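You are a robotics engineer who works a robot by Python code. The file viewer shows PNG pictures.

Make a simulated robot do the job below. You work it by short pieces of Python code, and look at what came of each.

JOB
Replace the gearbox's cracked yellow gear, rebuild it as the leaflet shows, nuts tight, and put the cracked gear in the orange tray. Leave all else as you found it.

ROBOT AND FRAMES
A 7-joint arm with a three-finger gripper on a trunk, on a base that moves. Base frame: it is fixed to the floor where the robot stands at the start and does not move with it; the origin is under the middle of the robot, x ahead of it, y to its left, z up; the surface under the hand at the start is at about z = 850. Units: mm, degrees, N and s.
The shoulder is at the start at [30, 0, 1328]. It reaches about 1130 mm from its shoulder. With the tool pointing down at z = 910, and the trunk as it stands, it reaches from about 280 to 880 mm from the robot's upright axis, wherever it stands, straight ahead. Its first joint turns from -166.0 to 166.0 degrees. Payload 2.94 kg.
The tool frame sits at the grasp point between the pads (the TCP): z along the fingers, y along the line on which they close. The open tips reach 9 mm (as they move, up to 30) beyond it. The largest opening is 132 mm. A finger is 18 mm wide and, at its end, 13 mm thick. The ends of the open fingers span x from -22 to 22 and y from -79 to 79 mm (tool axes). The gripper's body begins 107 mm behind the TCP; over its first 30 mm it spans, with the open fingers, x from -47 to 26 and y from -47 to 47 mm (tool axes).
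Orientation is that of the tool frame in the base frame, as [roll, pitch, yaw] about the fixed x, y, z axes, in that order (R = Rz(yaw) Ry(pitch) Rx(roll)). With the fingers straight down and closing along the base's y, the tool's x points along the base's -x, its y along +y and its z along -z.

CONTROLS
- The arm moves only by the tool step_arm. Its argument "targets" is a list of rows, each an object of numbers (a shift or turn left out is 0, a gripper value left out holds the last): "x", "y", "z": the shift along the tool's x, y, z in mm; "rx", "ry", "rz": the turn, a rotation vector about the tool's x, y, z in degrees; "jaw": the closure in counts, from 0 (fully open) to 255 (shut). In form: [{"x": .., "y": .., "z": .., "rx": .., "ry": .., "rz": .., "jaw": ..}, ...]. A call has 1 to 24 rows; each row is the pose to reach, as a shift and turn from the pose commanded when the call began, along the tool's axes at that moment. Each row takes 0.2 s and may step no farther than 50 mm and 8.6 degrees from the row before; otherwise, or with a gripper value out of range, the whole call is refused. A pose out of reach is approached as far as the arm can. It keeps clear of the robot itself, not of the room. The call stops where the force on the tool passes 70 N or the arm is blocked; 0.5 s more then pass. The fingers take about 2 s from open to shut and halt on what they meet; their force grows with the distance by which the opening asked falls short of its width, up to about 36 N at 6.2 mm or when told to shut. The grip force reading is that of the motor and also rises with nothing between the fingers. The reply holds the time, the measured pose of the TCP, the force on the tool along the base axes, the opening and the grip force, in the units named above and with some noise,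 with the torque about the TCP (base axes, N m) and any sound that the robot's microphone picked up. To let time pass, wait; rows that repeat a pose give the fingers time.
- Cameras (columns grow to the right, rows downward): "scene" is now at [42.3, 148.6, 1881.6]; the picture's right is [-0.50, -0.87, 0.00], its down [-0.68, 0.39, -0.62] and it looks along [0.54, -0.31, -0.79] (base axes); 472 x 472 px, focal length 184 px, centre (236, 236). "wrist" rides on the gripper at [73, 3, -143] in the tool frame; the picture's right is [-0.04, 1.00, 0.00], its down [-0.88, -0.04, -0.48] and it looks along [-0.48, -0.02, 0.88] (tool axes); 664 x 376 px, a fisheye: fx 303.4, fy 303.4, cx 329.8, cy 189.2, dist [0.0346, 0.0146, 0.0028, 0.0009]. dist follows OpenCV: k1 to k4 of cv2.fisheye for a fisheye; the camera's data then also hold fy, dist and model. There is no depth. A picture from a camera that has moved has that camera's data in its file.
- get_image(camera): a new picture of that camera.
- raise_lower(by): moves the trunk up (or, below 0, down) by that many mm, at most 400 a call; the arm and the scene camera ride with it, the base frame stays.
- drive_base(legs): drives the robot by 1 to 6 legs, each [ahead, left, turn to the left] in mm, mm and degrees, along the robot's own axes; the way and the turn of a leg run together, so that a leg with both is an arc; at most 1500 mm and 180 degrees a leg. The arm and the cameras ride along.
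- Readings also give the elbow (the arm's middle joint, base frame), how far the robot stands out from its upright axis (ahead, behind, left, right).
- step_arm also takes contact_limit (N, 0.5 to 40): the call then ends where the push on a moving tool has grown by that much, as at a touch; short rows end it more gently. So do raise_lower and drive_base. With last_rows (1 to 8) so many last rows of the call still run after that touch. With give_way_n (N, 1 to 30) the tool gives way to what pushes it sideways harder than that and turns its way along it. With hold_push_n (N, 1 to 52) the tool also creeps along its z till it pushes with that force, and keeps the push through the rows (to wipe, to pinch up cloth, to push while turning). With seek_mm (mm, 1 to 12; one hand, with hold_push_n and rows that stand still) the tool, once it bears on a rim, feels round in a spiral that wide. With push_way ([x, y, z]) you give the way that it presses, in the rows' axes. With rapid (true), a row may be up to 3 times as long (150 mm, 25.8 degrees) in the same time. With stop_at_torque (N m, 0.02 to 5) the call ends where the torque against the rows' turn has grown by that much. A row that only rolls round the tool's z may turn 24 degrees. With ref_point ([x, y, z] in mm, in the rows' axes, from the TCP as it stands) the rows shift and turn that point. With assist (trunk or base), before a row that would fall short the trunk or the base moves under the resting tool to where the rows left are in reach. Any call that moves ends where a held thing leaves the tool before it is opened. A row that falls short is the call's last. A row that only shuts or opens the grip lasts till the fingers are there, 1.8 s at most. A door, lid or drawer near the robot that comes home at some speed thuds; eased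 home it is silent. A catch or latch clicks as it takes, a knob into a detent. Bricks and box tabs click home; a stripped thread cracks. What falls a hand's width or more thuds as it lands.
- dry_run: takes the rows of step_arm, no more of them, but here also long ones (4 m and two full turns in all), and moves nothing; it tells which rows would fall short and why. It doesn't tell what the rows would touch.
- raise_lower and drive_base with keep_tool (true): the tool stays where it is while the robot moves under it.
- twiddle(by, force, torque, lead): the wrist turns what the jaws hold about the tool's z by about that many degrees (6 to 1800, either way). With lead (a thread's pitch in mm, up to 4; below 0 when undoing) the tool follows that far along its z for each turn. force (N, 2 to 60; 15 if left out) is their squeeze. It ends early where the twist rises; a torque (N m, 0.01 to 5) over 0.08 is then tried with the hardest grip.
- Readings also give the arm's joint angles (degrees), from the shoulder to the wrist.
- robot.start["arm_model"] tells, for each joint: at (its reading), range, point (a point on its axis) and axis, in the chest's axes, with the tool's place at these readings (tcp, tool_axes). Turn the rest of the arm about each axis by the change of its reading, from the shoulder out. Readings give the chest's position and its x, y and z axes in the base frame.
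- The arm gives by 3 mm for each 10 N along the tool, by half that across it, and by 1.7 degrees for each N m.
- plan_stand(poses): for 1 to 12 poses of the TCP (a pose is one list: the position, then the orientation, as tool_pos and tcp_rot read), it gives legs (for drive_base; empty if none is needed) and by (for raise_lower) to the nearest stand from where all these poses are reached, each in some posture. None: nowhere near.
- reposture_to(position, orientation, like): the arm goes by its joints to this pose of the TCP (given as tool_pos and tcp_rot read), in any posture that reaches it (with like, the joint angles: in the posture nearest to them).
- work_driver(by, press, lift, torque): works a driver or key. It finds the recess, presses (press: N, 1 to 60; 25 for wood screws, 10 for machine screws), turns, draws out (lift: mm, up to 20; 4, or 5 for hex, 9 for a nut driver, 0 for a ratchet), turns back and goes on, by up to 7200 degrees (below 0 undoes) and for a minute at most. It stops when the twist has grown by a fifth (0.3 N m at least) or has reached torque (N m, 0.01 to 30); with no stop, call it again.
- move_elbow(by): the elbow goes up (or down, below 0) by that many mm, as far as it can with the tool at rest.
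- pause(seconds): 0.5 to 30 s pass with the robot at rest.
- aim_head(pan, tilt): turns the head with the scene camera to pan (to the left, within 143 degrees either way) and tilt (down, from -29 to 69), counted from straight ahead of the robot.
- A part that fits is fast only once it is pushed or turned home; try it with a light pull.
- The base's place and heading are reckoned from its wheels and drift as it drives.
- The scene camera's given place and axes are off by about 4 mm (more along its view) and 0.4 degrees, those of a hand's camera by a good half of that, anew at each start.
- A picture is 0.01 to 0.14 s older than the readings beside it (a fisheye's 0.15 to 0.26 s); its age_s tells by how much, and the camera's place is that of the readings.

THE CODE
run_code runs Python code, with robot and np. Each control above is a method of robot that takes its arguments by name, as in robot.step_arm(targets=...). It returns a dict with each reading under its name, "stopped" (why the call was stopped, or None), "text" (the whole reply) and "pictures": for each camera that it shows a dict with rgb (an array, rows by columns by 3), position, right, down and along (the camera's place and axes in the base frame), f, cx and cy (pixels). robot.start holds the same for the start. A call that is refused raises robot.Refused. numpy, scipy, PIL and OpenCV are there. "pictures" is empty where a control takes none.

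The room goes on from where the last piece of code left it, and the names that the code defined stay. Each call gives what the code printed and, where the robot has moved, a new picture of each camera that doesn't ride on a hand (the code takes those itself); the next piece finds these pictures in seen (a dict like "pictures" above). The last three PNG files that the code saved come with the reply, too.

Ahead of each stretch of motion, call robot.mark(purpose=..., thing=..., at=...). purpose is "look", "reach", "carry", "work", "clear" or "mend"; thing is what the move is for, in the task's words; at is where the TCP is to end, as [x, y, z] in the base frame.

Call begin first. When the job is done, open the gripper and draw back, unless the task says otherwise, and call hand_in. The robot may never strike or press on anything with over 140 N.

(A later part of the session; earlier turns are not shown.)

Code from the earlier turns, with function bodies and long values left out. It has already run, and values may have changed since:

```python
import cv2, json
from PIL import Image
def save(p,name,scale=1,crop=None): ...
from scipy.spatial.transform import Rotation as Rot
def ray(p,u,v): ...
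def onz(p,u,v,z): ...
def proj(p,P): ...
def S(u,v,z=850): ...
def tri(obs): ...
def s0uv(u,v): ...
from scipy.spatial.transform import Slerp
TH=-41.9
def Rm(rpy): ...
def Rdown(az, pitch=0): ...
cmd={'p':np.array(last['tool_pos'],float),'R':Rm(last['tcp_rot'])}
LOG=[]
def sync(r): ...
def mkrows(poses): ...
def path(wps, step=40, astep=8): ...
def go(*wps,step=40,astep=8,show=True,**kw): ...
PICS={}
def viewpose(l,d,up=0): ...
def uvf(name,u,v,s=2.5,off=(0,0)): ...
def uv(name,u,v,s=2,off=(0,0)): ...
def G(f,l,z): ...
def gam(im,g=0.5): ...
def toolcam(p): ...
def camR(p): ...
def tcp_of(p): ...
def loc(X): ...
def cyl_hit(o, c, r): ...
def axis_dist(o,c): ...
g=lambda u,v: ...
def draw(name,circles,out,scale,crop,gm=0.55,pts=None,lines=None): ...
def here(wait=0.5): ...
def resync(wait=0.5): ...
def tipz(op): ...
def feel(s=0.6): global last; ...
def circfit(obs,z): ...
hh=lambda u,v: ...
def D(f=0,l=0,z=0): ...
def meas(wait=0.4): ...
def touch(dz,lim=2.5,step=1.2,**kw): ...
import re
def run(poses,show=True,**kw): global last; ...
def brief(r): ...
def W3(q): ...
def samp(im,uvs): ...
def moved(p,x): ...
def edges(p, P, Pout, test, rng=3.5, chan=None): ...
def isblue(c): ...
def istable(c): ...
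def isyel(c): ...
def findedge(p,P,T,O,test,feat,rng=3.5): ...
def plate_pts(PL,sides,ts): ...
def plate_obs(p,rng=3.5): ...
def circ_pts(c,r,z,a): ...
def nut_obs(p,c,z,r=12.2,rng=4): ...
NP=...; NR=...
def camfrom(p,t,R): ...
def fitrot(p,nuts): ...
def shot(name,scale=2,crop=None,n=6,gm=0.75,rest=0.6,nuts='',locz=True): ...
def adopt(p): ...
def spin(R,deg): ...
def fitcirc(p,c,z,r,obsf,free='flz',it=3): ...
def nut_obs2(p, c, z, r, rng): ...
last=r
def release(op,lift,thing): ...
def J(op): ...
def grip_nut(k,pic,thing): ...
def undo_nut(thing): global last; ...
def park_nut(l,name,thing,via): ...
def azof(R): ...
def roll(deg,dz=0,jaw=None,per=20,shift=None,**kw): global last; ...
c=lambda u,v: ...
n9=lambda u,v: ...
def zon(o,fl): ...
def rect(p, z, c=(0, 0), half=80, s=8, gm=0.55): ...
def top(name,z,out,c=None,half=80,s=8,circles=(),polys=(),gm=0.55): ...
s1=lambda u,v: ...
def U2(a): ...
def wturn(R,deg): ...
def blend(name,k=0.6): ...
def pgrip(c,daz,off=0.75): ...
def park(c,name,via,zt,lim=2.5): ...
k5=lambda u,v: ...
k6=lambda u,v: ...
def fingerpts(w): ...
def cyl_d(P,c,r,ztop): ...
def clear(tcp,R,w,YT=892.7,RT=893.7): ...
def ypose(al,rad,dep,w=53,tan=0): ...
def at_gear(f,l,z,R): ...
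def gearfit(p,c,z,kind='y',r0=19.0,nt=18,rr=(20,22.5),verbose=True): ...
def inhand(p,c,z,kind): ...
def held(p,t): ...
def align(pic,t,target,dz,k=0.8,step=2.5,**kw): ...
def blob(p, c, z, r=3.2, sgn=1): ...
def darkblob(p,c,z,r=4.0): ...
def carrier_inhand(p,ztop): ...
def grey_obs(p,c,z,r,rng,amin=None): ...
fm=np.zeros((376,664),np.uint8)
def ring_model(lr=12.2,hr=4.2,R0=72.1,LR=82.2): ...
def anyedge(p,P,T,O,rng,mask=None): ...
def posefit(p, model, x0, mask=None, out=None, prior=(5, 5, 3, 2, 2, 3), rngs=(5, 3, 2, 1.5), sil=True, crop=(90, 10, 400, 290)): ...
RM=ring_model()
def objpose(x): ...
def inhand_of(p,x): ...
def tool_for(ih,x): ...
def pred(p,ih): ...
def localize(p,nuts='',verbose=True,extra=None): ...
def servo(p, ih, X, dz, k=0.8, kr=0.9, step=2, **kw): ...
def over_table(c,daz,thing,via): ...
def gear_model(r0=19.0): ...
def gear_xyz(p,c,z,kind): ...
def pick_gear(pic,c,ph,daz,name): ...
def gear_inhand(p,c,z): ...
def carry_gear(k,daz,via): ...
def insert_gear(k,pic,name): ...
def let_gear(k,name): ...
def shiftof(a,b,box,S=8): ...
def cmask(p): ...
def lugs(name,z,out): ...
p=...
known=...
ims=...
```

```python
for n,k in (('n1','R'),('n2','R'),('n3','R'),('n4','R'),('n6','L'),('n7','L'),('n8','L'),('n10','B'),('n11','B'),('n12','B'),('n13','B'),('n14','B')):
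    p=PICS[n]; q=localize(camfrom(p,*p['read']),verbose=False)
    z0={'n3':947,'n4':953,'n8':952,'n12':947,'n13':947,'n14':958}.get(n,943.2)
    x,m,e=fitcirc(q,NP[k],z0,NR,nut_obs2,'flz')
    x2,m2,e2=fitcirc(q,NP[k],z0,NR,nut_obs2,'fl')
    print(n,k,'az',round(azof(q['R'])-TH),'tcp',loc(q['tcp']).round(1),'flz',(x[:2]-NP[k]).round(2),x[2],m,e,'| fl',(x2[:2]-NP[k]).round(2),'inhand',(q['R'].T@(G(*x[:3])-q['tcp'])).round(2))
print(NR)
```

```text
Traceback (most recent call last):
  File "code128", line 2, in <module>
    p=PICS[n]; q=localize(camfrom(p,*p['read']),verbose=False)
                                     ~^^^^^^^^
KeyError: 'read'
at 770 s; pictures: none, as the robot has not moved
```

```python
for n,k in (('n1','R'),('n2','R'),('n3','R'),('n4','R'),('n6','L'),('n7','L'),('n8','L'),('n10','B'),('n11','B'),('n12','B'),('n13','B'),('n14','B')):
    p=PICS[n]; q=localize(camfrom(p,*p.get('read',(p['tcp'],p['R']))),verbose=True)
    z0={'n3':947,'n4':953,'n8':952,'n12':947,'n13':947,'n14':958}.get(n,943.2)
    x,m,e=fitcirc(q,NP[k],z0,NR,nut_obs2,'flz')
    x2,m2,e2=fitcirc(q,NP[k],z0,NR,nut_obs2,'fl')
    print(n,k,'az',round(azof(q['R'])-TH),'flz',(x[:2]-NP[k]).round(2),x[2],m,e,'| fl',(x2[:2]-NP[k]).round(2),'inhand',(q['R'].T@(G(*x[:3])-q['tcp'])).round(2))
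print(NR)
```

```text
loc: corr [-0.21 -4.05  1.25 -0.09  0.08  0.06] n [24  0 24 38] med 0.1 TCP [-42.15 -74.81 982.16] cmd [  0.59   2.73 984.6 ]
n1 R az 0 flz [-0.07 -0.55] 943.8 35 0.06 | fl [ 0.23 -0.54] inhand [-1.02  5.07 38.35]
  loc: corr [-0.08  0.57 -0.35 -0.    0.02  0.01] n [19  0 21 22] med 0.09 TCP [-40.1  -69.59 962.14] cmd [  0.59   2.73 984.6 ]
n2 R az 0 flz [ 2.05 -0.55] 939.95 29 0.16 | fl [ 0.32 -0.32] inhand [-0.98 -0.3  22.19]
  loc: corr [ 0.78 -0.6  -0.4  -0.01 -0.02 -0.08] n [28 25 12  0] med 0.06 TCP [-40.   -70.39 966.58] cmd [  0.59   2.73 984.6 ]
n3 R az 144 flz [-0.94 -0.04] 946.54 11 0.19 | fl [-0.79 -0.21] inhand [-2.25  0.32 20.04]
  loc: corr [ 0.65 -1.11  1.2  -0.03 -0.02 -0.03] n [28 19 21  0] med 0.07 TCP [-40.88 -70.15 971.46] cmd [  0.59   2.73 984.6 ]
n4 R az 144 flz [ 42.58 -24.59] 1065.53 2 0.0 | fl [-0.8   0.18] inhand [ 48.31  -5.84 -94.02]
  loc: corr [-0.61 -0.62  0.49  0.    0.02 -0.02] n [22  0 28 24] med 0.09 TCP [-41.83  71.73 980.47] cmd [  0.59   2.73 984.6 ]
n6 L az 0 flz [ 0.08 -0.29] 943.69 35 0.2 | fl [ 0.34 -0.3 ] inhand [-1.85  1.13 36.77]
  loc: corr [-1.21 -1.03 -0.21  0.02  0.04  0.  ] n [20  0  0 20] med 0.07 TCP [-39.61  72.62 961.53] cmd [  0.59   2.73 984.6 ]
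n7 L az 0 flz [-0.14 -0.56] 943.69 36 0.24 | fl [ 0.14 -0.57] inhand [ 0.66 -0.11 17.84]
  loc: corr [ 0.72 -3.05 -0.8  -0.04  0.    0.03] n [ 0 22 33  6] med 0.09 TCP [-38.2   71.1  970.45] cmd [  0.59   2.73 984.6 ]
n8 L az 160 flz [-10373.1    2717.17] -21051.51 3 0.08 | fl [-1.56 -0.45] inhand [-10387.07   1230.95  22149.36]
  loc: corr [-0.51 -1.06 -0.75 -0.02  0.02  0.07] n [37  0 30 32] med 0.11 TCP [ 79.5   -1.42 980.85] cmd [  0.59   2.73 984.6 ]
n10 B az 0 flz [ 1.73 -0.08] 940.17 35 0.05 | fl [ 0.21 -0.08] inhand [-4.69  2.26 40.68]
  loc: corr [-1.37 -0.23 -0.19  0.01  0.01 -0.  ] n [35  0 28 31] med 0.08 TCP [ 82.54   0.39 960.19] cmd [  0.59   2.73 984.6 ]
n11 B az 0 flz [ 1.67 -0.22] 940.47 26 0.25 | fl [ 0.19 -0.22] inhand [-1.59  0.24 19.72]
  loc: corr [-0.01 -1.83  0.94 -0.02  0.01 -0.02] n [ 0  0  7 52] med 0.04 TCP [ 83.7   -0.8  966.42] cmd [  0.59   2.73 984.6 ]
n12 B az 149 flz [ 6.13 -4.34] 959.76 16 0.19 | fl [0.6  0.23] inhand [ 5.72 -0.21  6.54]
  loc: corr [-2.63 -0.62 -1.11  0.01  0.06  0.09] n [24  0 27 27] med 0.07 TCP [ 80.7    1.68 965.36] cmd [  0.59   2.73 984.6 ]
n13 B az -22 flz [ 3.49 -2.04] 940.2 35 0.16 | fl [ 0.02 -0.34] inhand [-5.86 -0.72 25.18]
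  loc: corr [-2.07 -1.32 -0.71 -0.    0.01  0.02] n [27  0 36 26] med 0.08 TCP [ 81.04   0.05 976.28] cmd [  0.59   2.73 984.6 ]
n14 B az 29 flz [9.04 4.16] 938.22 16 0.19 | fl [-0.74 -0.71] inhand [-11.55  -0.65  38.06]
12.477432893660993
at 770 s; pictures: none, as the robot has not moved
```

```python
robot.mark(purpose='reach',thing='brass nut',at=G(-95,-160,891.5).round().tolist())
go((G(-30,-55,992),Rdown(TH),J(42)),(G(-88,-150,975),None),(G(-95,-160,945),None),(G(-95,-160,912),None,None,17),step=40)
p=shot('m1',4,(220,40,450,260),n=12,locz=True)
print(fitcirc(p,(-95,-160),873.7,NR,nut_obs2,'fl'),fitcirc(p,(-95,-160),873.7,NR,nut_obs2,'flz'))
```

```text
t 771.9 pos [-96.1, -163.0, 908.6] cmd [-95.0, -160.0, 912.0] rot [180.0, 0.3, 138.1] F [-0.2, -0.2, -0.1] T [-0.04, -0.01, -0.01] open 42.2 gf 0.0 q [61.4, 20.9, 49.0, 97.3, 0.5, 12.4, -19.7]
force f,l,z [ 0.13 -0.17  0.11] torque [-0.03  0.02 -0.01] open 42.2 gf 0.1 pos [ -96.3 -162.8  908.6]
  loc: corr [-0.66  1.5   0.62  0.05 -0.01  0.01] n [ 2  0 19  0] med 0.04 TCP [ -97.06 -161.14  909.19] cmd [ -95. -160.  912.]
(array([ -95.28, -158.59,  873.7 ,   12.48]), 35, np.float64(0.21)) (array([ -93.94, -158.61,  871.1 ,   12.48]), 35, np.float64(0.15))
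at 773 s; pictures: scene, m1.png
```

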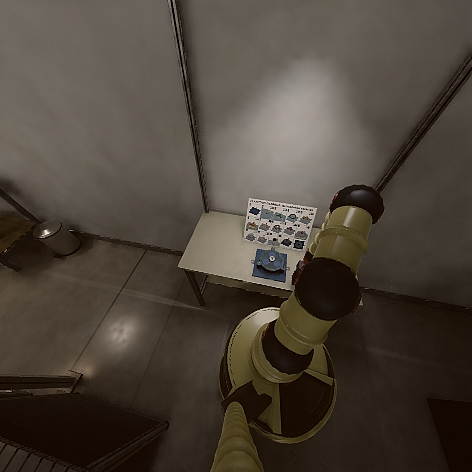

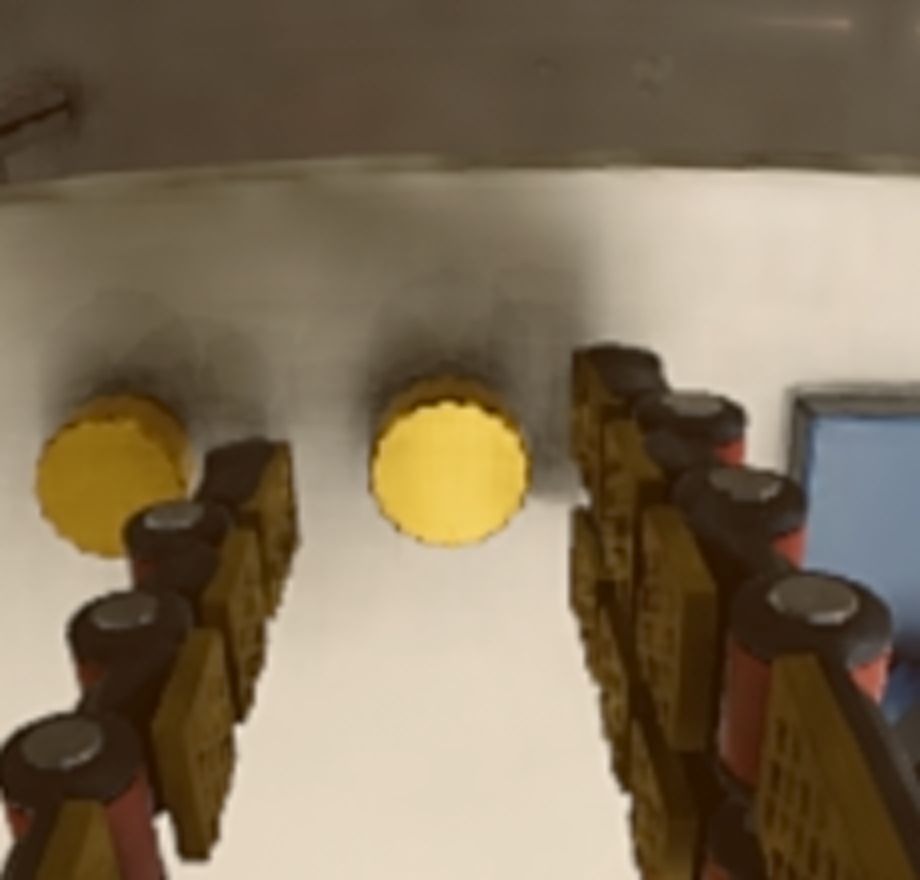

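```python
go((G(-94.2,-159.3,902),None,J(38)),(G(-94.2,-159.3,892.8),None,J(36)),step=9)
p=shot('m2',0,n=10,locz=False)
x=fitcirc(p,(-95,-160),873.7,NR,nut_obs2,'fl'); print(x,(x[0][:2]-loc(p['tcp'])[:2]).round(2))
```

```text
t 773.7 pos [-94.5, -159.7, 891.4] cmd [-94.2, -159.3, 892.8] rot [-180.0, -0.1, 138.2] F [-0.6, 0.4, -0.4] T [0.0, 0.01, 0.04] open 36.2 gf 0.1 q [61.0, 23.4, 49.6, 95.5, 0.2, 11.4, -19.0]
force f,l,z [-0.12 -0.16 -0.08] torque [ 0.    0.01 -0.02] open 36.2 gf 0.1 pos [ -94.1 -160.   891.9]
(array([ -93.8 , -160.01,  873.7 ,   12.48]), 36, np.float64(0.2)) [ 0.34 -0.04]
at 774 s; pictures: scene
```

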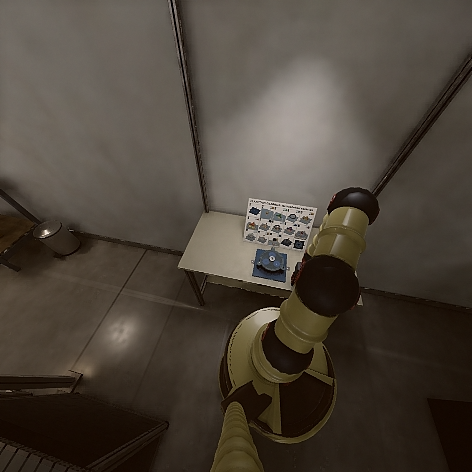

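```python
go((None,None,255),show=False)
def nut_in(p,d):
    t=loc(p['tcp']); x,m,e=fitcirc(p,t[:2],t[2]-d,NR,nut_obs2,'fl'); print('  nut',x[:3],m,e,'in hand (f,l)',(x[:2]-t[:2]).round(2)); return x[:3]
p=shot('m3',0,n=8,locz=False,rest=0.5); dn=loc(p['tcp'])[2]-873.7; nut_in(p,dn)
robot.mark(purpose='carry',thing='brass nut',at=G(*NP['B'],966).round().tolist())
go((G(-94,-159,920),None,None,15),(G(-70,-140,975),None),(G(20,-65,998),None),(G(78,-4,998),None),(G(*NP['B'],990),None),(G(*NP['B'],976),None,None,8),step=38)
p=shot('m4',4,(220,40,450,260),n=12); x=nut_in(p,dn); print('err',(x[:2]-NP['B']).round(2))
```

```text
force f,l,z [0.01 0.25 0.03] torque [-0.01 -0.01  0.  ] open 25.5 gf 35.4 pos [ -93.8 -159.9  890.4]
  nut [ -94.15 -159.53  873.7 ] 36 0.24 in hand (f,l) [-0.37  0.39]
t 779.3 pos [82.3, 0.2, 976.5] cmd [82.4, 0.9, 976.0] rot [179.9, 0.3, 138.1] F [-0.0, -0.1, -0.4] T [0.0, 0.0, 0.0] open 25.5 gf 36.1 q [40.6, 29.4, 36.8, 81.1, 0.2, 32.2, 1.4]
force f,l,z [ 0.15  0.06 -1.06] torque [ 0.01 -0.    0.  ] open 25.5 gf 36.2 pos [ 82.2   0.  976.5]
  loc: corr [-1.87 -1.77  0.12 -0.01  0.05  0.05] n [38  0 29 32] med 0.08 TCP [ 80.27  -1.79 976.58] cmd [ 82.45   0.85 976.  ]
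  nut [ 79.71  -1.81 959.88] 21 0.22 in hand (f,l) [-0.56 -0.02]
err [-2.74 -2.66]
at 780 s; pictures: scene, m4.png
```

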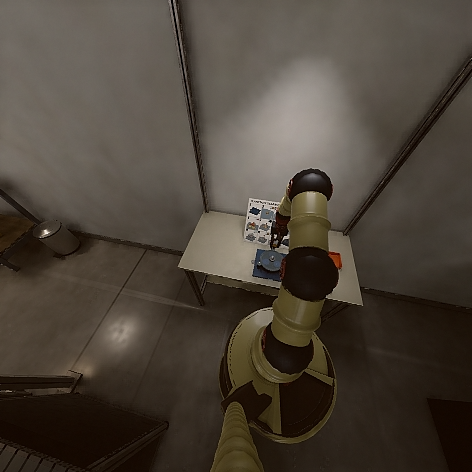

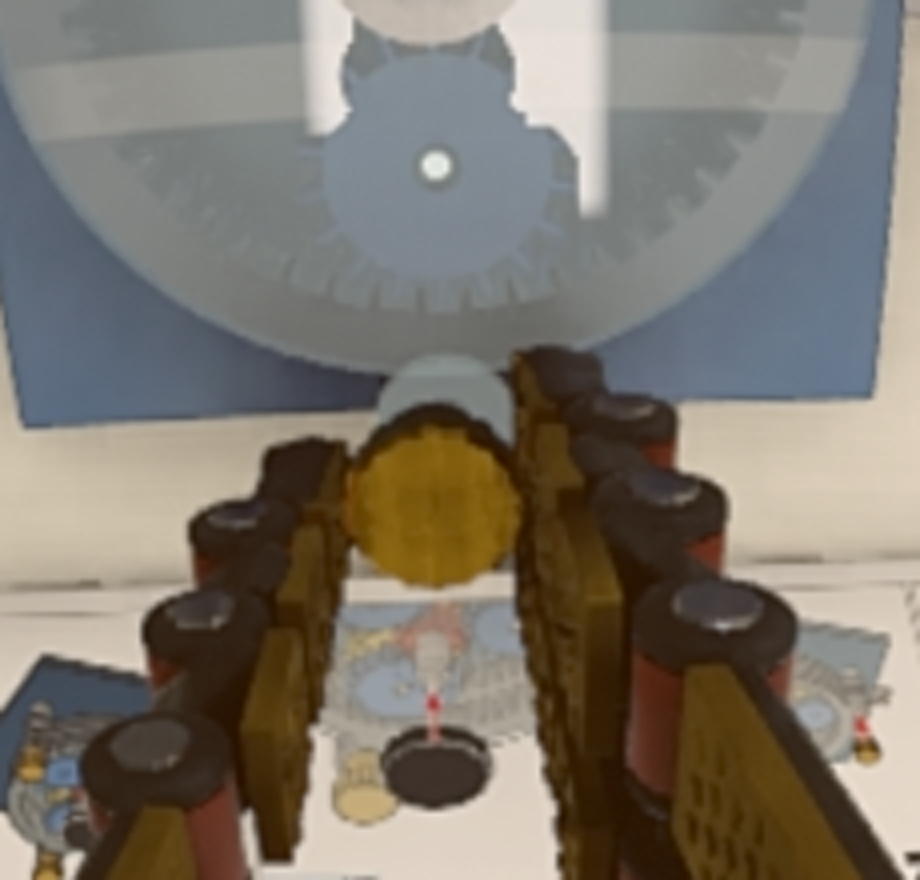

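```python
go((D(2.1,2.2,-2.2),None),(D(2.1,2.2,-4.5),None),step=2.5)
p=shot('m5',0,n=12); x=nut_in(p,17.4); print('err',(x[:2]-NP['B']).round(2))
```

```text
t 780.8 pos [83.9, 1.8, 971.8] cmd [84.5, 3.1, 971.5] rot [179.9, 0.2, 138.1] F [0.1, -0.4, -0.2] T [-0.01, -0.01, -0.02] open 25.5 gf 36.4 q [40.4, 30.1, 36.8, 80.6, 0.2, 32.1, 1.6]
force f,l,z [ 0.48  0.29 -1.  ] torque [0.01 0.02 0.02] open 25.5 gf 35.7 pos [ 83.9   1.8 972.1]
  loc: corr [-1.59 -0.96  0.37 -0.01  0.04  0.06] n [38  0 28 31] med 0.12 TCP [ 82.23   0.8  972.44] cmd [ 84.55   3.05 971.5 ]
  nut [ 82.08   0.84 955.04] 20 0.27 in hand (f,l) [-0.15  0.04]
err [-0.37 -0.01]
at 781 s; pictures: scene
```

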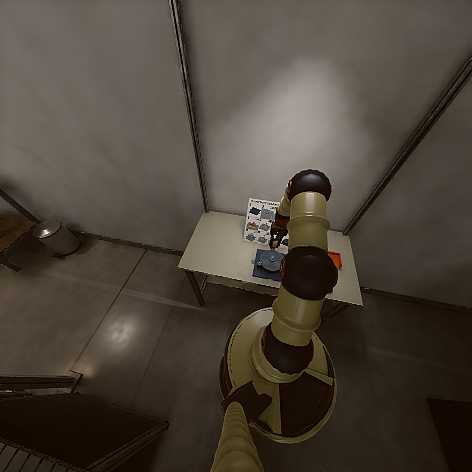

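```python
go((D(0.25,0,-1.2),None),(D(0.25,0,-11),None),step=1.2,contact_limit=3)
p=shot('m6',4,(220,40,450,260),n=12); x=nut_in(p,17.4); print('err',(x[:2]-NP['B']).round(2))
```

```text
t 783.0 pos [84.3, 1.9, 971.8] cmd [84.8, 3.1, 971.8] rot [-180.0, 0.1, 138.1] F [-0.1, -1.7, 0.5] T [-0.1, 0.03, 0.0] open 25.5 gf 36.4 q [40.2, 30.3, 36.8, 80.4, -0.2, 32.1, 2.2]
  >> stopped in row 5: the force on the tool changed by as much as was asked; the commanded pose now lies on the row's line, as far along as the tool got
force f,l,z [-0.05 -2.8   0.36] torque [-0.11 -0.    0.01] open 25.5 gf 36.1 pos [ 84.3   2.  971.9]
  loc: corr [-1.44 -0.49 -1.1  -0.01  0.04  0.08] n [38  0 28 31] med 0.11 TCP [ 82.82   1.56 970.78] cmd [ 84.8    3.05 971.8 ]
  nut [ 82.61   1.6  953.38] 21 0.27 in hand (f,l) [-0.21  0.04]
err [0.16 0.75]
at 784 s; pictures: scene, m6.png
```

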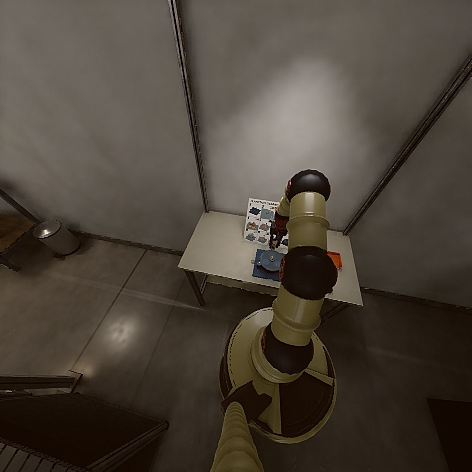

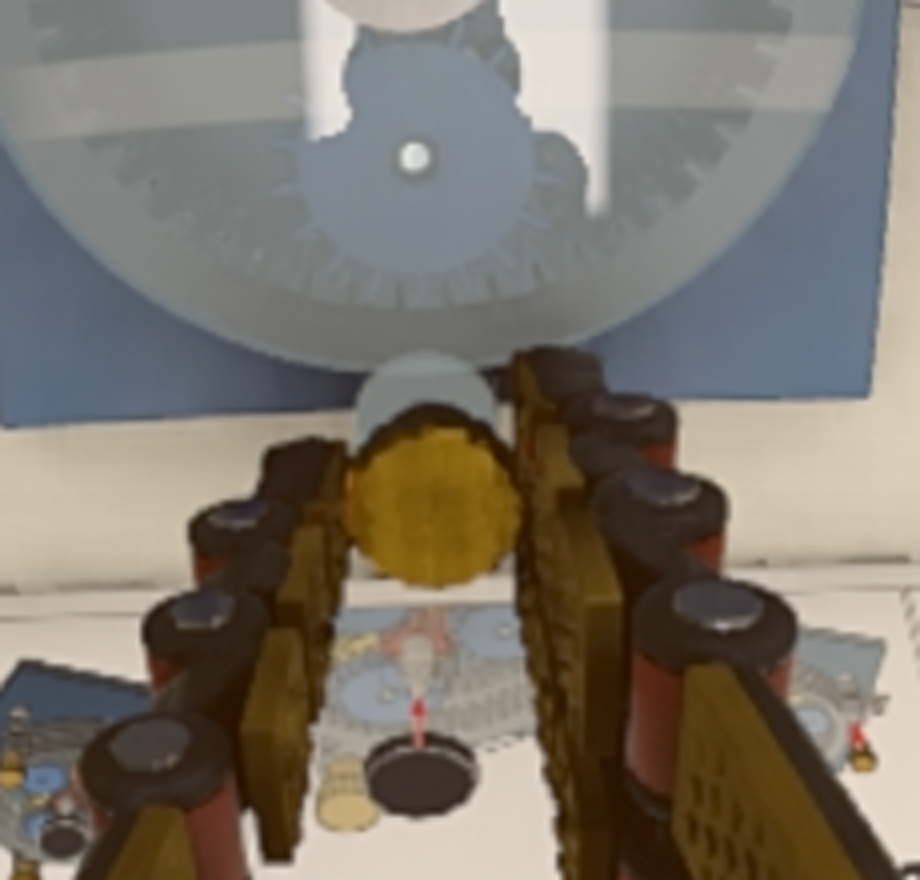

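```python
go((D(-0.1,-1.2,0.3),None),step=1.5,show=False)
go((D(0,0,-9),None),step=1.1,contact_limit=3)
p=shot('m7',0,n=12); x=nut_in(p,17.4); print('err',(x[:2]-NP['B']).round(2))
```

```text
t 785.9 pos [84.3, 1.5, 965.3] cmd [84.7, 1.9, 965.3] rot [179.9, 0.1, 138.1] F [0.4, -2.9, -1.0] T [-0.03, 0.02, -0.02] open 25.5 gf 35.8 q [40.3, 30.8, 37.0, 80.2, 0.1, 31.6, 1.8]
  >> stopped in row 7: the force on the tool changed by as much as was asked; the commanded pose now lies on the row's line, as far along as the tool got
force f,l,z [ 0.62 -3.28  0.31] torque [-0.02  0.04  0.  ] open 25.5 gf 36.0 pos [ 84.3   1.5 965.3]
  loc: corr [-1.86 -1.2  -0.14 -0.01  0.03  0.03] n [36  0 28 31] med 0.1 TCP [ 82.37   0.23 965.14] cmd [ 84.7    1.85 965.3 ]
  nut [ 82.29   0.34 947.74] 23 0.43 in hand (f,l) [-0.08  0.11]
err [-0.16 -0.51]
at 787 s; pictures: scene
```

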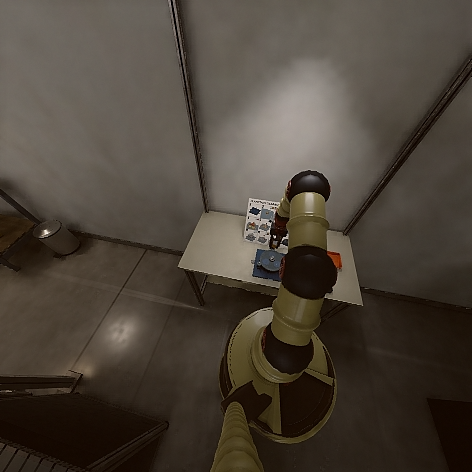

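```python
robot.mark(purpose='work',thing='brass nut',at=G(*NP['B'],961).round().tolist())
go((D(0,-0.5,-0.7),None),show=False)
r=roll(160,dz=-0.6,per=16,stop_at_torque=0.12)
feel(0.5)
print([l for l in r['text'].split('\n') if 'joints allow' in l])
p=shot('m8',4,(220,40,450,260),n=8,rest=0); x=nut_in(p,17.4)
```

```text
t 789.3 pos [82.3, 1.0, 964.3] cmd [84.7, 1.4, 964.0] rot [-179.8, 0.0, -21.6] F [-7.7, 3.5, 2.7] T [-0.01, 0.1, 0.03] open 25.5 gf 35.9 q [40.5, 31.2, 36.8, 80.0, 0.5, 31.9, 161.0]
force f,l,z [-7.75  3.67  4.1 ] torque [-0.02  0.09  0.03] open 25.5 gf 35.5 pos [ 82.3   1.  964.3]
["joints allow a turn about the tool's z of: [10.0, -330.0]"]
  loc: corr [-0.   -0.35  0.29 -0.01  0.    0.02] n [ 0  0 47 15] med 0.1 TCP [ 82.28   0.59 964.6 ] cmd [ 84.7    1.35 964.  ]
numpy/_core/fromnumeric.py:3860: RuntimeWarning: Mean of empty slice.
  return _methods._mean(a, axis=axis, dtype=dtype,
numpy/_core/_methods.py:144: RuntimeWarning: invalid value encountered in scalar divide
  ret = ret.dtype.type(ret / rcount)
  nut [ 82.28   0.59 947.2 ] 0 nan in hand (f,l) [-0. -0.]
at 790 s; pictures: scene, m8.png
```

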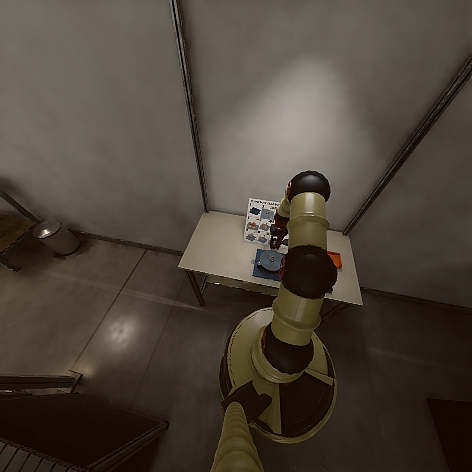

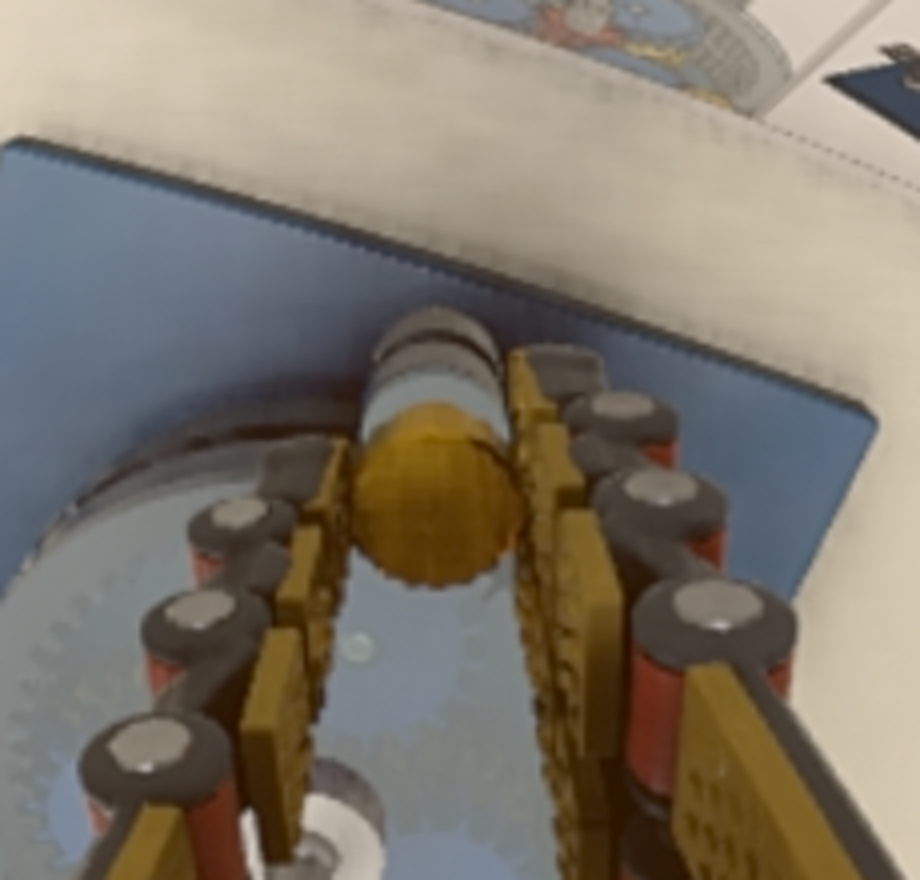

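```python
NUT=dict(C=np.array([83.86,1.73]),d=np.array([0.94,-0.53]),th=160.,z=964.0,tot=160.)
def npose(th,z):
    a=np.radians(-th); d=NUT['d']; c=NUT['C']+[np.cos(a)*d[0]-np.sin(a)*d[1],np.sin(a)*d[0]+np.cos(a)*d[1]]
    return G(c[0],c[1],z)
def nroll(th1,dz=0,jaw=None,per=20,pre=0,show=True,**kw):
    global last
    th0=NUT['th']; z0=NUT['z']; n=max(1,int(np.ceil(abs(th1-th0)/per))); p0=cmd['p'].copy(); R0=cmd['R'].copy(); rows=[]
    for i in [0]*pre+list(range(1,n+1)):
        th=th0+(th1-th0)*i/n; d=R0.T@(npose(th,z0+dz*i/n)-p0)
        row=dict(x=float(d[0]),y=float(d[1]),z=float(d[2]),rz=float(th-th0))
        if jaw is not None: row['jaw']=jaw
        rows.append(row)
    r=robot.step_arm(targets=rows,**kw); last=r; LOG.append(r['text']); k=1
    if r['stopped']:
        a=azof(R0)-azof(Rm(r['tcp_rot'])); m=re.search(r'row (\d+)',r['stopped']); a0=(th1-th0)*(int(m.group(1))-pre-0.5)/n if m else (th1-th0)/2
        a+=360*round((a0-a)/360); k=a/(th1-th0); print('turned',round(a,1))
    NUT['th']=th0+(th1-th0)*k; NUT['z']=z0+dz*k
    cmd['p']=npose(NUT['th'],NUT['z']); cmd['R']=spin(R0,NUT['th']-th0)
    if r['stopped'] and "row's line" not in r['stopped']: sync(r)
    if show: brief(r)
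    return r,NUT['th']-th0
go((npose(160,964.3),None,J(35)),show=False); NUT['z']=964.3
nroll(-160,per=23.5,show=False)
go((None,None,255))
r,a=nroll(160,dz=-1.15,per=18,stop_at_torque=0.12); NUT['tot']+=a
feel(0.5)
```

```text
t 795.4 pos [81.2, 2.6, 963.3] cmd [83.2, 2.5, 964.3] rot [-179.9, -0.1, -61.9] F [0.5, 1.4, -0.8] T [0.02, -0.02, -0.02] open 25.5 gf 35.8 q [40.3, 30.6, 37.2, 80.5, 0.1, 31.2, -158.2]
  >> mean force: [0.44, 0.59, -0.02]
t 799.4 pos [80.8, 1.4, 962.8] cmd [82.8, 1.9, 963.2] rot [180.0, 0.0, -21.9] F [-3.0, 0.2, 0.9] T [0.02, 0.19, -0.04] open 25.5 gf 35.7 q [40.4, 30.8, 37.3, 80.1, 0.1, 31.6, 161.7]
force f,l,z [-2.05  1.17  0.38] torque [0.01 0.18 0.01] open 25.5 gf 36.0 pos [ 80.9   1.4 962.8]
at 800 s; pictures: scene
```

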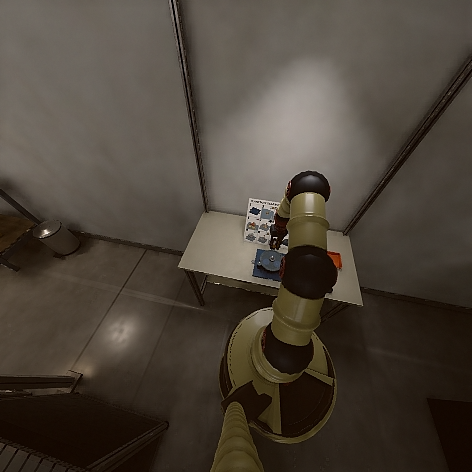

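```python
def regrip(th=-160,op=35):
    go((None,None,J(op)),show=False); nroll(th,per=23.5,show=False); go((None,None,255),show=False)
regrip()
r,a=nroll(160,dz=-1.15,per=18,stop_at_torque=0.12); NUT['tot']+=a
feel(0.5); print(NUT['tot'])
p=shot('m9',4,(220,40,450,260),n=8,rest=0,locz=False)
```

```text
t 809.6 pos [82.8, 1.2, 961.6] cmd [82.8, 1.9, 962.0] rot [-179.9, 0.1, -21.9] F [-1.9, -0.5, 0.2] T [-0.01, 0.02, 0.0] open 25.7 gf 36.1 q [40.4, 30.9, 37.4, 80.0, 0.3, 31.5, 161.6]
force f,l,z [-2.39  0.57  0.55] torque [-0.03  0.02 -0.01] open 25.7 gf 35.8 pos [ 82.8   1.2 961.6]
800.0
at 810 s; pictures: scene, m9.png
```

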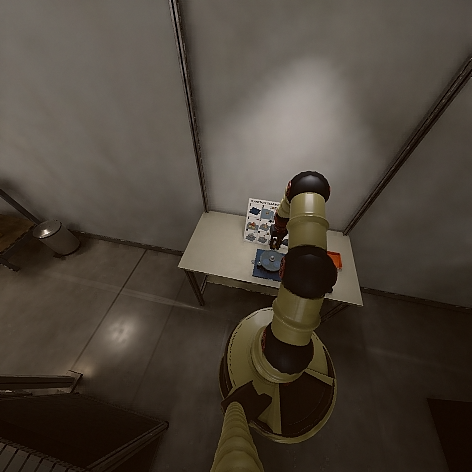

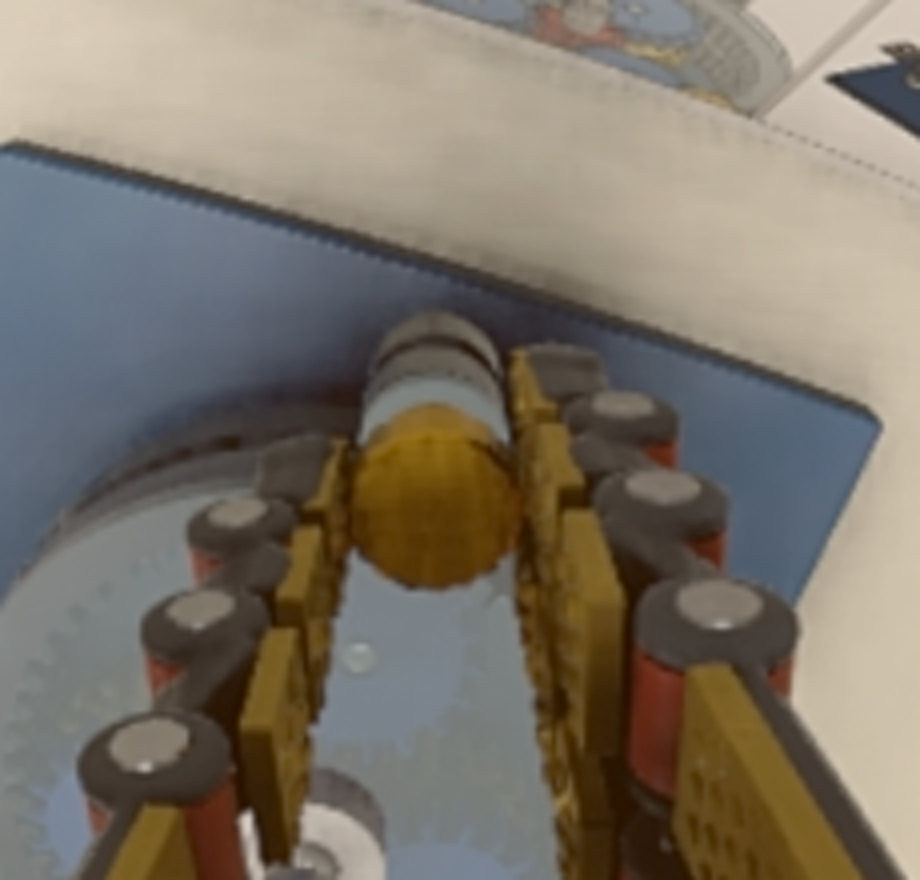

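```python
a,b=PICS['m8']['rgb'],PICS['m9']['rgb']
for nm,box in dict(ringlug=(316,114,342,130),coverlug=(314,129,344,139),flange=(316,138,340,146),nuttop=(314,176,342,190),thumb=(285,146,304,162),pin=(304,196,315,207)).items():
    print(nm,shiftof(a,b,box))
Image.fromarray(np.hstack([cv2.resize(gam(x,.7)[105:195,295:365],None,fx=10,fy=10,interpolation=cv2.INTER_CUBIC) for x in (a,b)])).save('cmp.png')
for n in ('m8','m9'):
    p=PICS[n]; q=camfrom(p,*p['read']); 
    print(n,[proj(q,G(*NP['B'],z)[None]).round(2).tolist() for z in (920,921,943,944)])
```

```text
ringlug (array([-0.25 ,  1.125]), 0.97)
coverlug (array([-0.25,  1.25]), 0.98)
flange (array([-0.25 ,  0.375]), 0.99)
nuttop (array([-0.25,  0.5 ]), 0.99)
thumb (array([-0.125,  0.   ]), 0.85)
pin (array([0. , 2.5]), 0.92)
m8 [[[328.43, 150.55]], [[328.42, 151.11]], [[328.32, 164.68]], [[328.31, 165.37]]]
m9 [[[328.34, 152.72]], [[328.33, 153.29]], [[328.29, 167.35]], [[328.28, 168.07]]]
at 810 s; pictures: cmp.png
```

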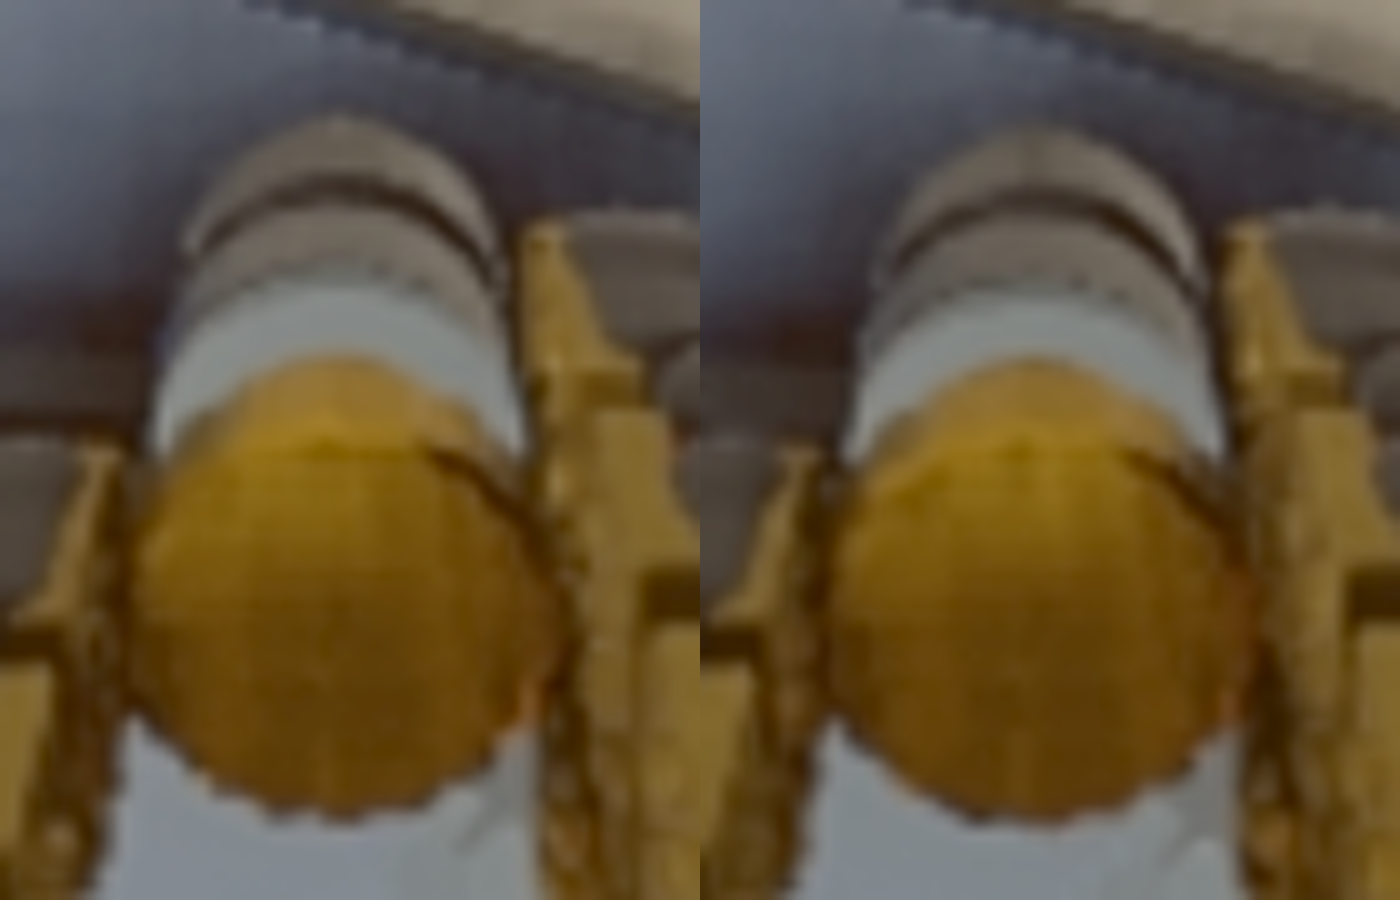

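```python
go((None,None,J(35)),show=False); nroll(-160,per=23.5,show=False); go((None,None,J(23)))
r,a=nroll(160,dz=-1.1,per=15,stop_at_torque=0.1); NUT['tot']+=a
feel(0.5); print(NUT['tot'])
```

```text
t 815.4 pos [83.1, 1.9, 961.0] cmd [83.2, 2.5, 962.0] rot [-179.7, 0.0, -61.8] F [-0.7, -2.5, -0.1] T [-0.02, 0.02, -0.06] open 26.1 gf 9.8 q [40.3, 30.8, 37.4, 80.1, 0.3, 31.2, -158.4]
  >> mean force: [-1.06, -0.87, -0.21]
turned 298.1
t 820.4 pos [82.8, 2.4, 960.6] cmd [82.8, 2.4, 960.6] rot [-179.7, -0.2, 0.0] F [-1.5, 0.6, 0.4] T [-0.02, 0.08, -0.03] open 26.1 gf 9.8 q [40.5, 31.2, 37.2, 79.8, 0.7, 31.6, 139.2]
  >> stopped in row 21: the torque grew by the amount asked; the commanded pose is now the measured one
force f,l,z [-2.58  1.38  0.11] torque [ 0.02  0.03 -0.06] open 26.1 gf 9.5 pos [ 82.8   2.4 960.6]
1098.1
at 821 s; pictures: scene
```

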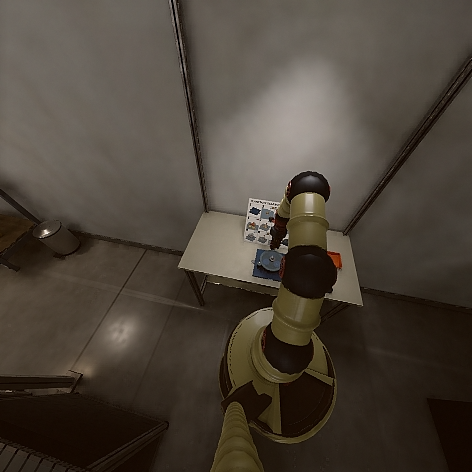

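```python
go((None,None,255),show=False)
def tz(n=6):
    v=[]
    for i in range(n): v.append(np.array(robot.get_image(camera='scene').get('ft_torque',[np.nan]*3))[2])
    return np.mean(v)
print('tz',tz())
r=roll(8,per=1.0,stop_at_torque=0.25); print('tz',tz())
```

```text
tz nan
t 824.6 pos [82.8, 2.5, 960.5] cmd [82.8, 2.4, 960.6] rot [-179.7, 0.0, -7.4] F [-3.5, 1.4, 3.0] T [0.03, -0.04, 0.17] open 25.2 gf 34.0 q [40.5, 31.4, 37.2, 79.7, 0.6, 31.7, 146.8]
tz nan
at 825 s; pictures: scene
```

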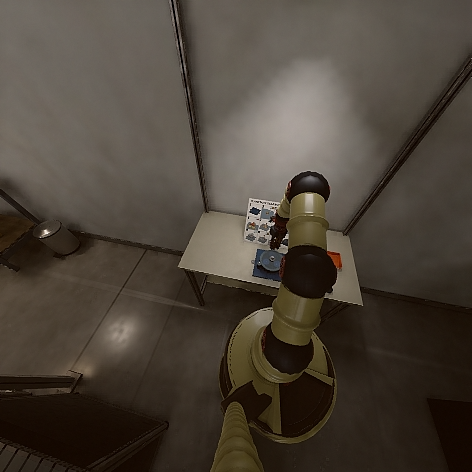

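```python
r=roll(10,per=1.0,stop_at_torque=0.17)
feel(0.5)
p=shot('m10',4,(220,40,450,260),n=8,rest=0,locz=False)
```

```text
t 827.6 pos [82.8, 2.5, 960.5] cmd [82.8, 2.4, 960.6] rot [-179.7, 0.0, -17.0] F [0.9, 3.1, -0.2] T [-0.03, 0.04, 0.3] open 25.2 gf 33.6 q [40.5, 31.2, 37.2, 79.9, 0.6, 31.6, 156.3]
force f,l,z [1.15 2.24 0.01] torque [0.   0.01 0.19] open 25.2 gf 33.5 pos [ 82.8   2.5 960.5]
at 828 s; pictures: scene, m10.png
```

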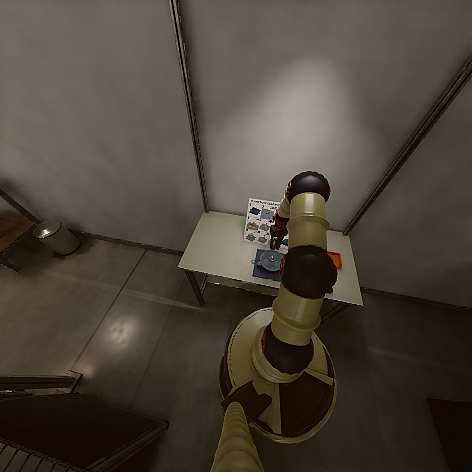

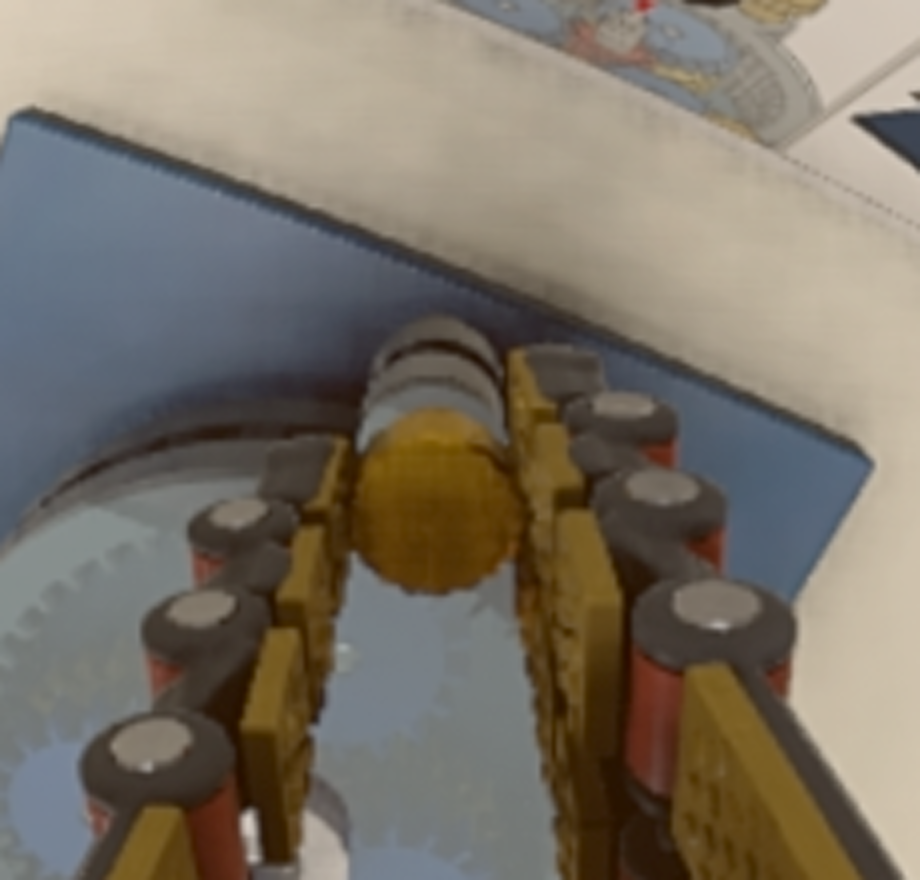

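```python
def wind_to(wps,th_from,step=40):
    # fly along wps while the wrist unwinds to TH
    R0=cmd['R'].copy(); R1=Rdown(TH); P=[cmd['p']]+[w for w in wps]; s=np.r_[0,np.cumsum([np.linalg.norm(P[i+1]-P[i]) for i in range(len(wps))])]
    ang=Rot.from_matrix(R0.T@R1).magnitude()*180/np.pi; n=max(int(np.ceil(ang/8.45)),int(np.ceil(s[-1]/step))); sl=Slerp([0,1],Rot.from_matrix([R0,R1]))
    return [(np.array([np.interp(s[-1]*i/n,s,[q[j] for q in P]) for j in range(3)]),sl(i/n).as_matrix(),None) for i in range(1,n+1)]
robot.mark(purpose='clear',thing='brass nut',at=D(z=26).round().tolist())
go((None,None,J(42)),show=False)
r=roll(-22,dz=26,per=12)
robot.mark(purpose='reach',thing='brass nut',at=G(-93,-216.5,892).round().tolist())
run(wind_to([G(60,-30,998),G(-60,-175,985),G(-93,-215,955),G(-93,-215.5,935)],0)+[(G(-93,-215.5,922),Rdown(TH),None),(G(-93,-215.5,912),Rdown(TH),None)])
p=shot('m11',2,None,n=12,locz=False)
x=fitcirc(p,(-93,-216.5),873.7,NR,nut_obs2,'fl'); print(x,(x[0][:2]-loc(p['tcp'])[:2]).round(2))
```

```text
Traceback (most recent call last):
  File "code143", line 8, in <module>
    r=roll(-22,dz=26,per=12)
  File "code38", line 11, in roll
    r=robot.step_arm(targets=rows,**kw); last=r; LOG.append(r['text'])
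Refused: row 1 steps farther than a row can; nothing moved
at 829 s; pictures: scene
```

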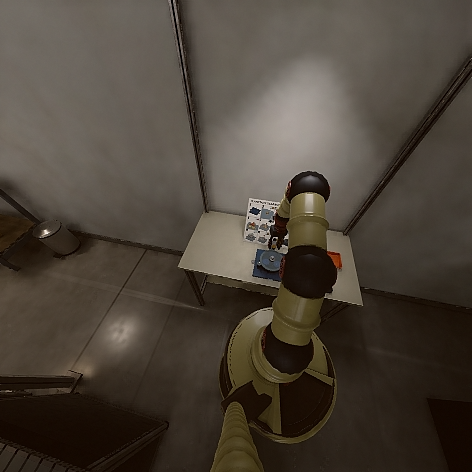

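```python
go((D(z=26),spin(cmd['R'],-16.5)),astep=8.4,show=False)
robot.mark(purpose='reach',thing='brass nut',at=G(-93,-216.5,892).round().tolist())
run(wind_to([G(60,-30,998),G(-60,-175,985),G(-93,-215,955),G(-93,-215.5,935)],0)+[(G(-93,-215.5,922),Rdown(TH),None),(G(-93,-215.5,912),Rdown(TH),None)])
p=shot('m11',2,None,n=12,locz=False)
x=fitcirc(p,(-93,-216.5),873.7,NR,nut_obs2,'fl'); print(x,(x[0][:2]-loc(p['tcp'])[:2]).round(2))
```

```text
t 834.2 pos [-92.1, -218.7, 912.2] cmd [-93.0, -215.5, 912.0] rot [-179.8, 0.0, 138.1] F [-0.4, 0.2, -0.5] T [-0.01, 0.0, -0.03] open 42.6 gf 0.0 q [67.6, 22.8, 47.4, 94.3, -0.7, 15.2, -24.6]
force f,l,z [-0.16  0.27 -0.04] torque [ 0.05  0.02 -0.02] open 42.6 gf 0.2 pos [ -92.  -218.5  912.4]
(array([ -94.01, -216.75,  873.7 ,   12.48]), 36, np.float64(0.19)) [-2.01  1.76]
at 835 s; pictures: scene, m11.png
```

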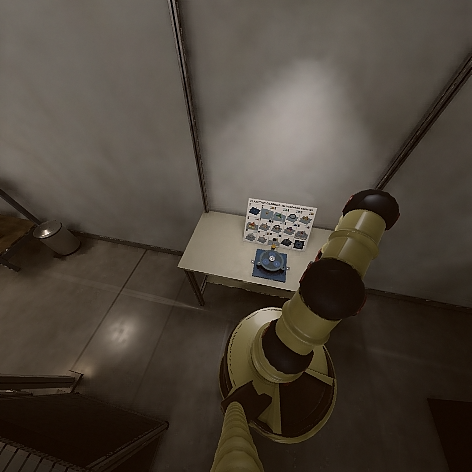

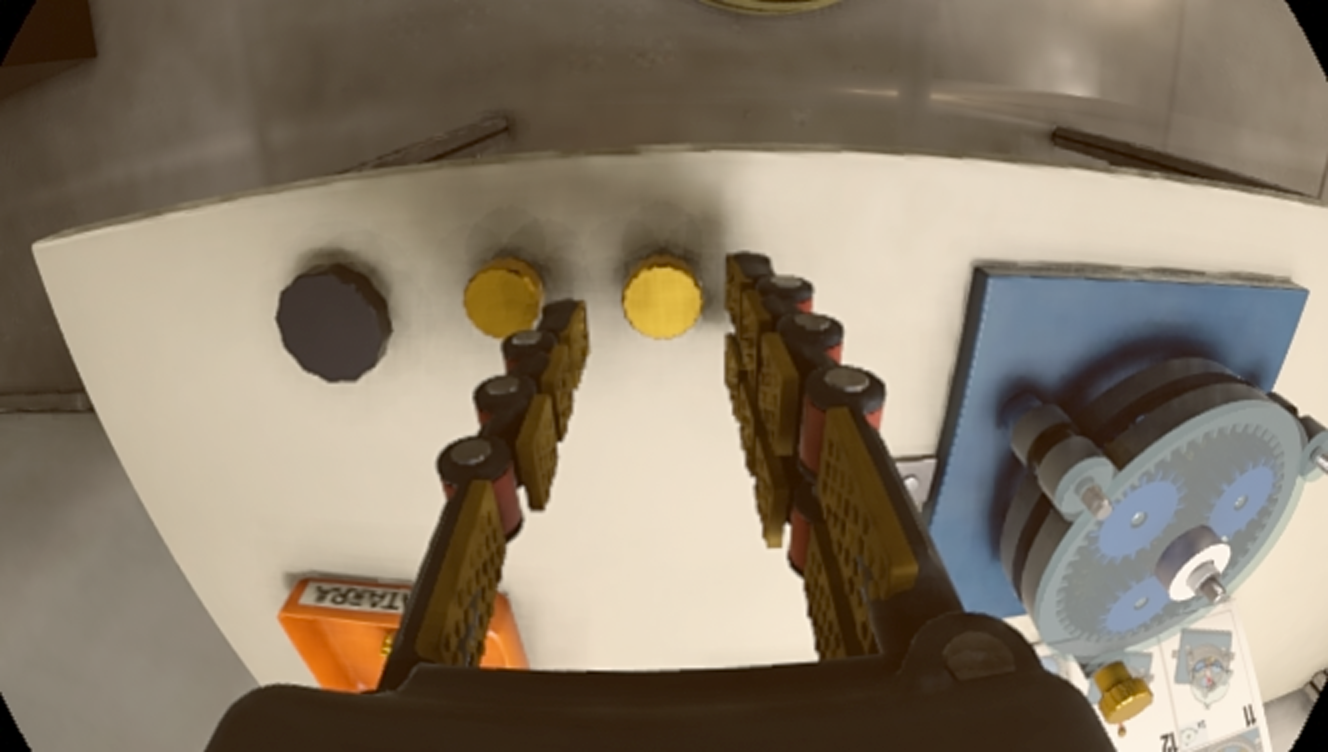

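```python
go((G(-94.2,-215.6,902),None,J(38)),(G(-94.2,-215.6,892.3),None,J(36)),step=10)
p=shot('m12',0,n=10,locz=False)
x=fitcirc(p,(-94,-216.7),873.7,NR,nut_obs2,'fl'); e=x[0][:2]-loc(p['tcp'])[:2]; print(x,e.round(2))
```

```text
t 835.9 pos [-93.5, -216.8, 892.2] cmd [-94.2, -215.6, 892.3] rot [-179.9, 0.2, 138.5] F [0.6, -0.0, 0.2] T [0.0, 0.04, -0.01] open 36.5 gf 0.1 q [67.6, 24.9, 48.3, 93.1, 0.2, 13.2, -26.0]
force f,l,z [-0.15 -0.06  0.  ] torque [-0.01  0.01 -0.01] open 36.5 gf 0.1 pos [ -93.5 -216.9  892.6]
(array([ -94.09, -216.22,  873.7 ,   12.48]), 36, np.float64(0.12)) [-0.55  0.72]
at 836 s; pictures: scene
```

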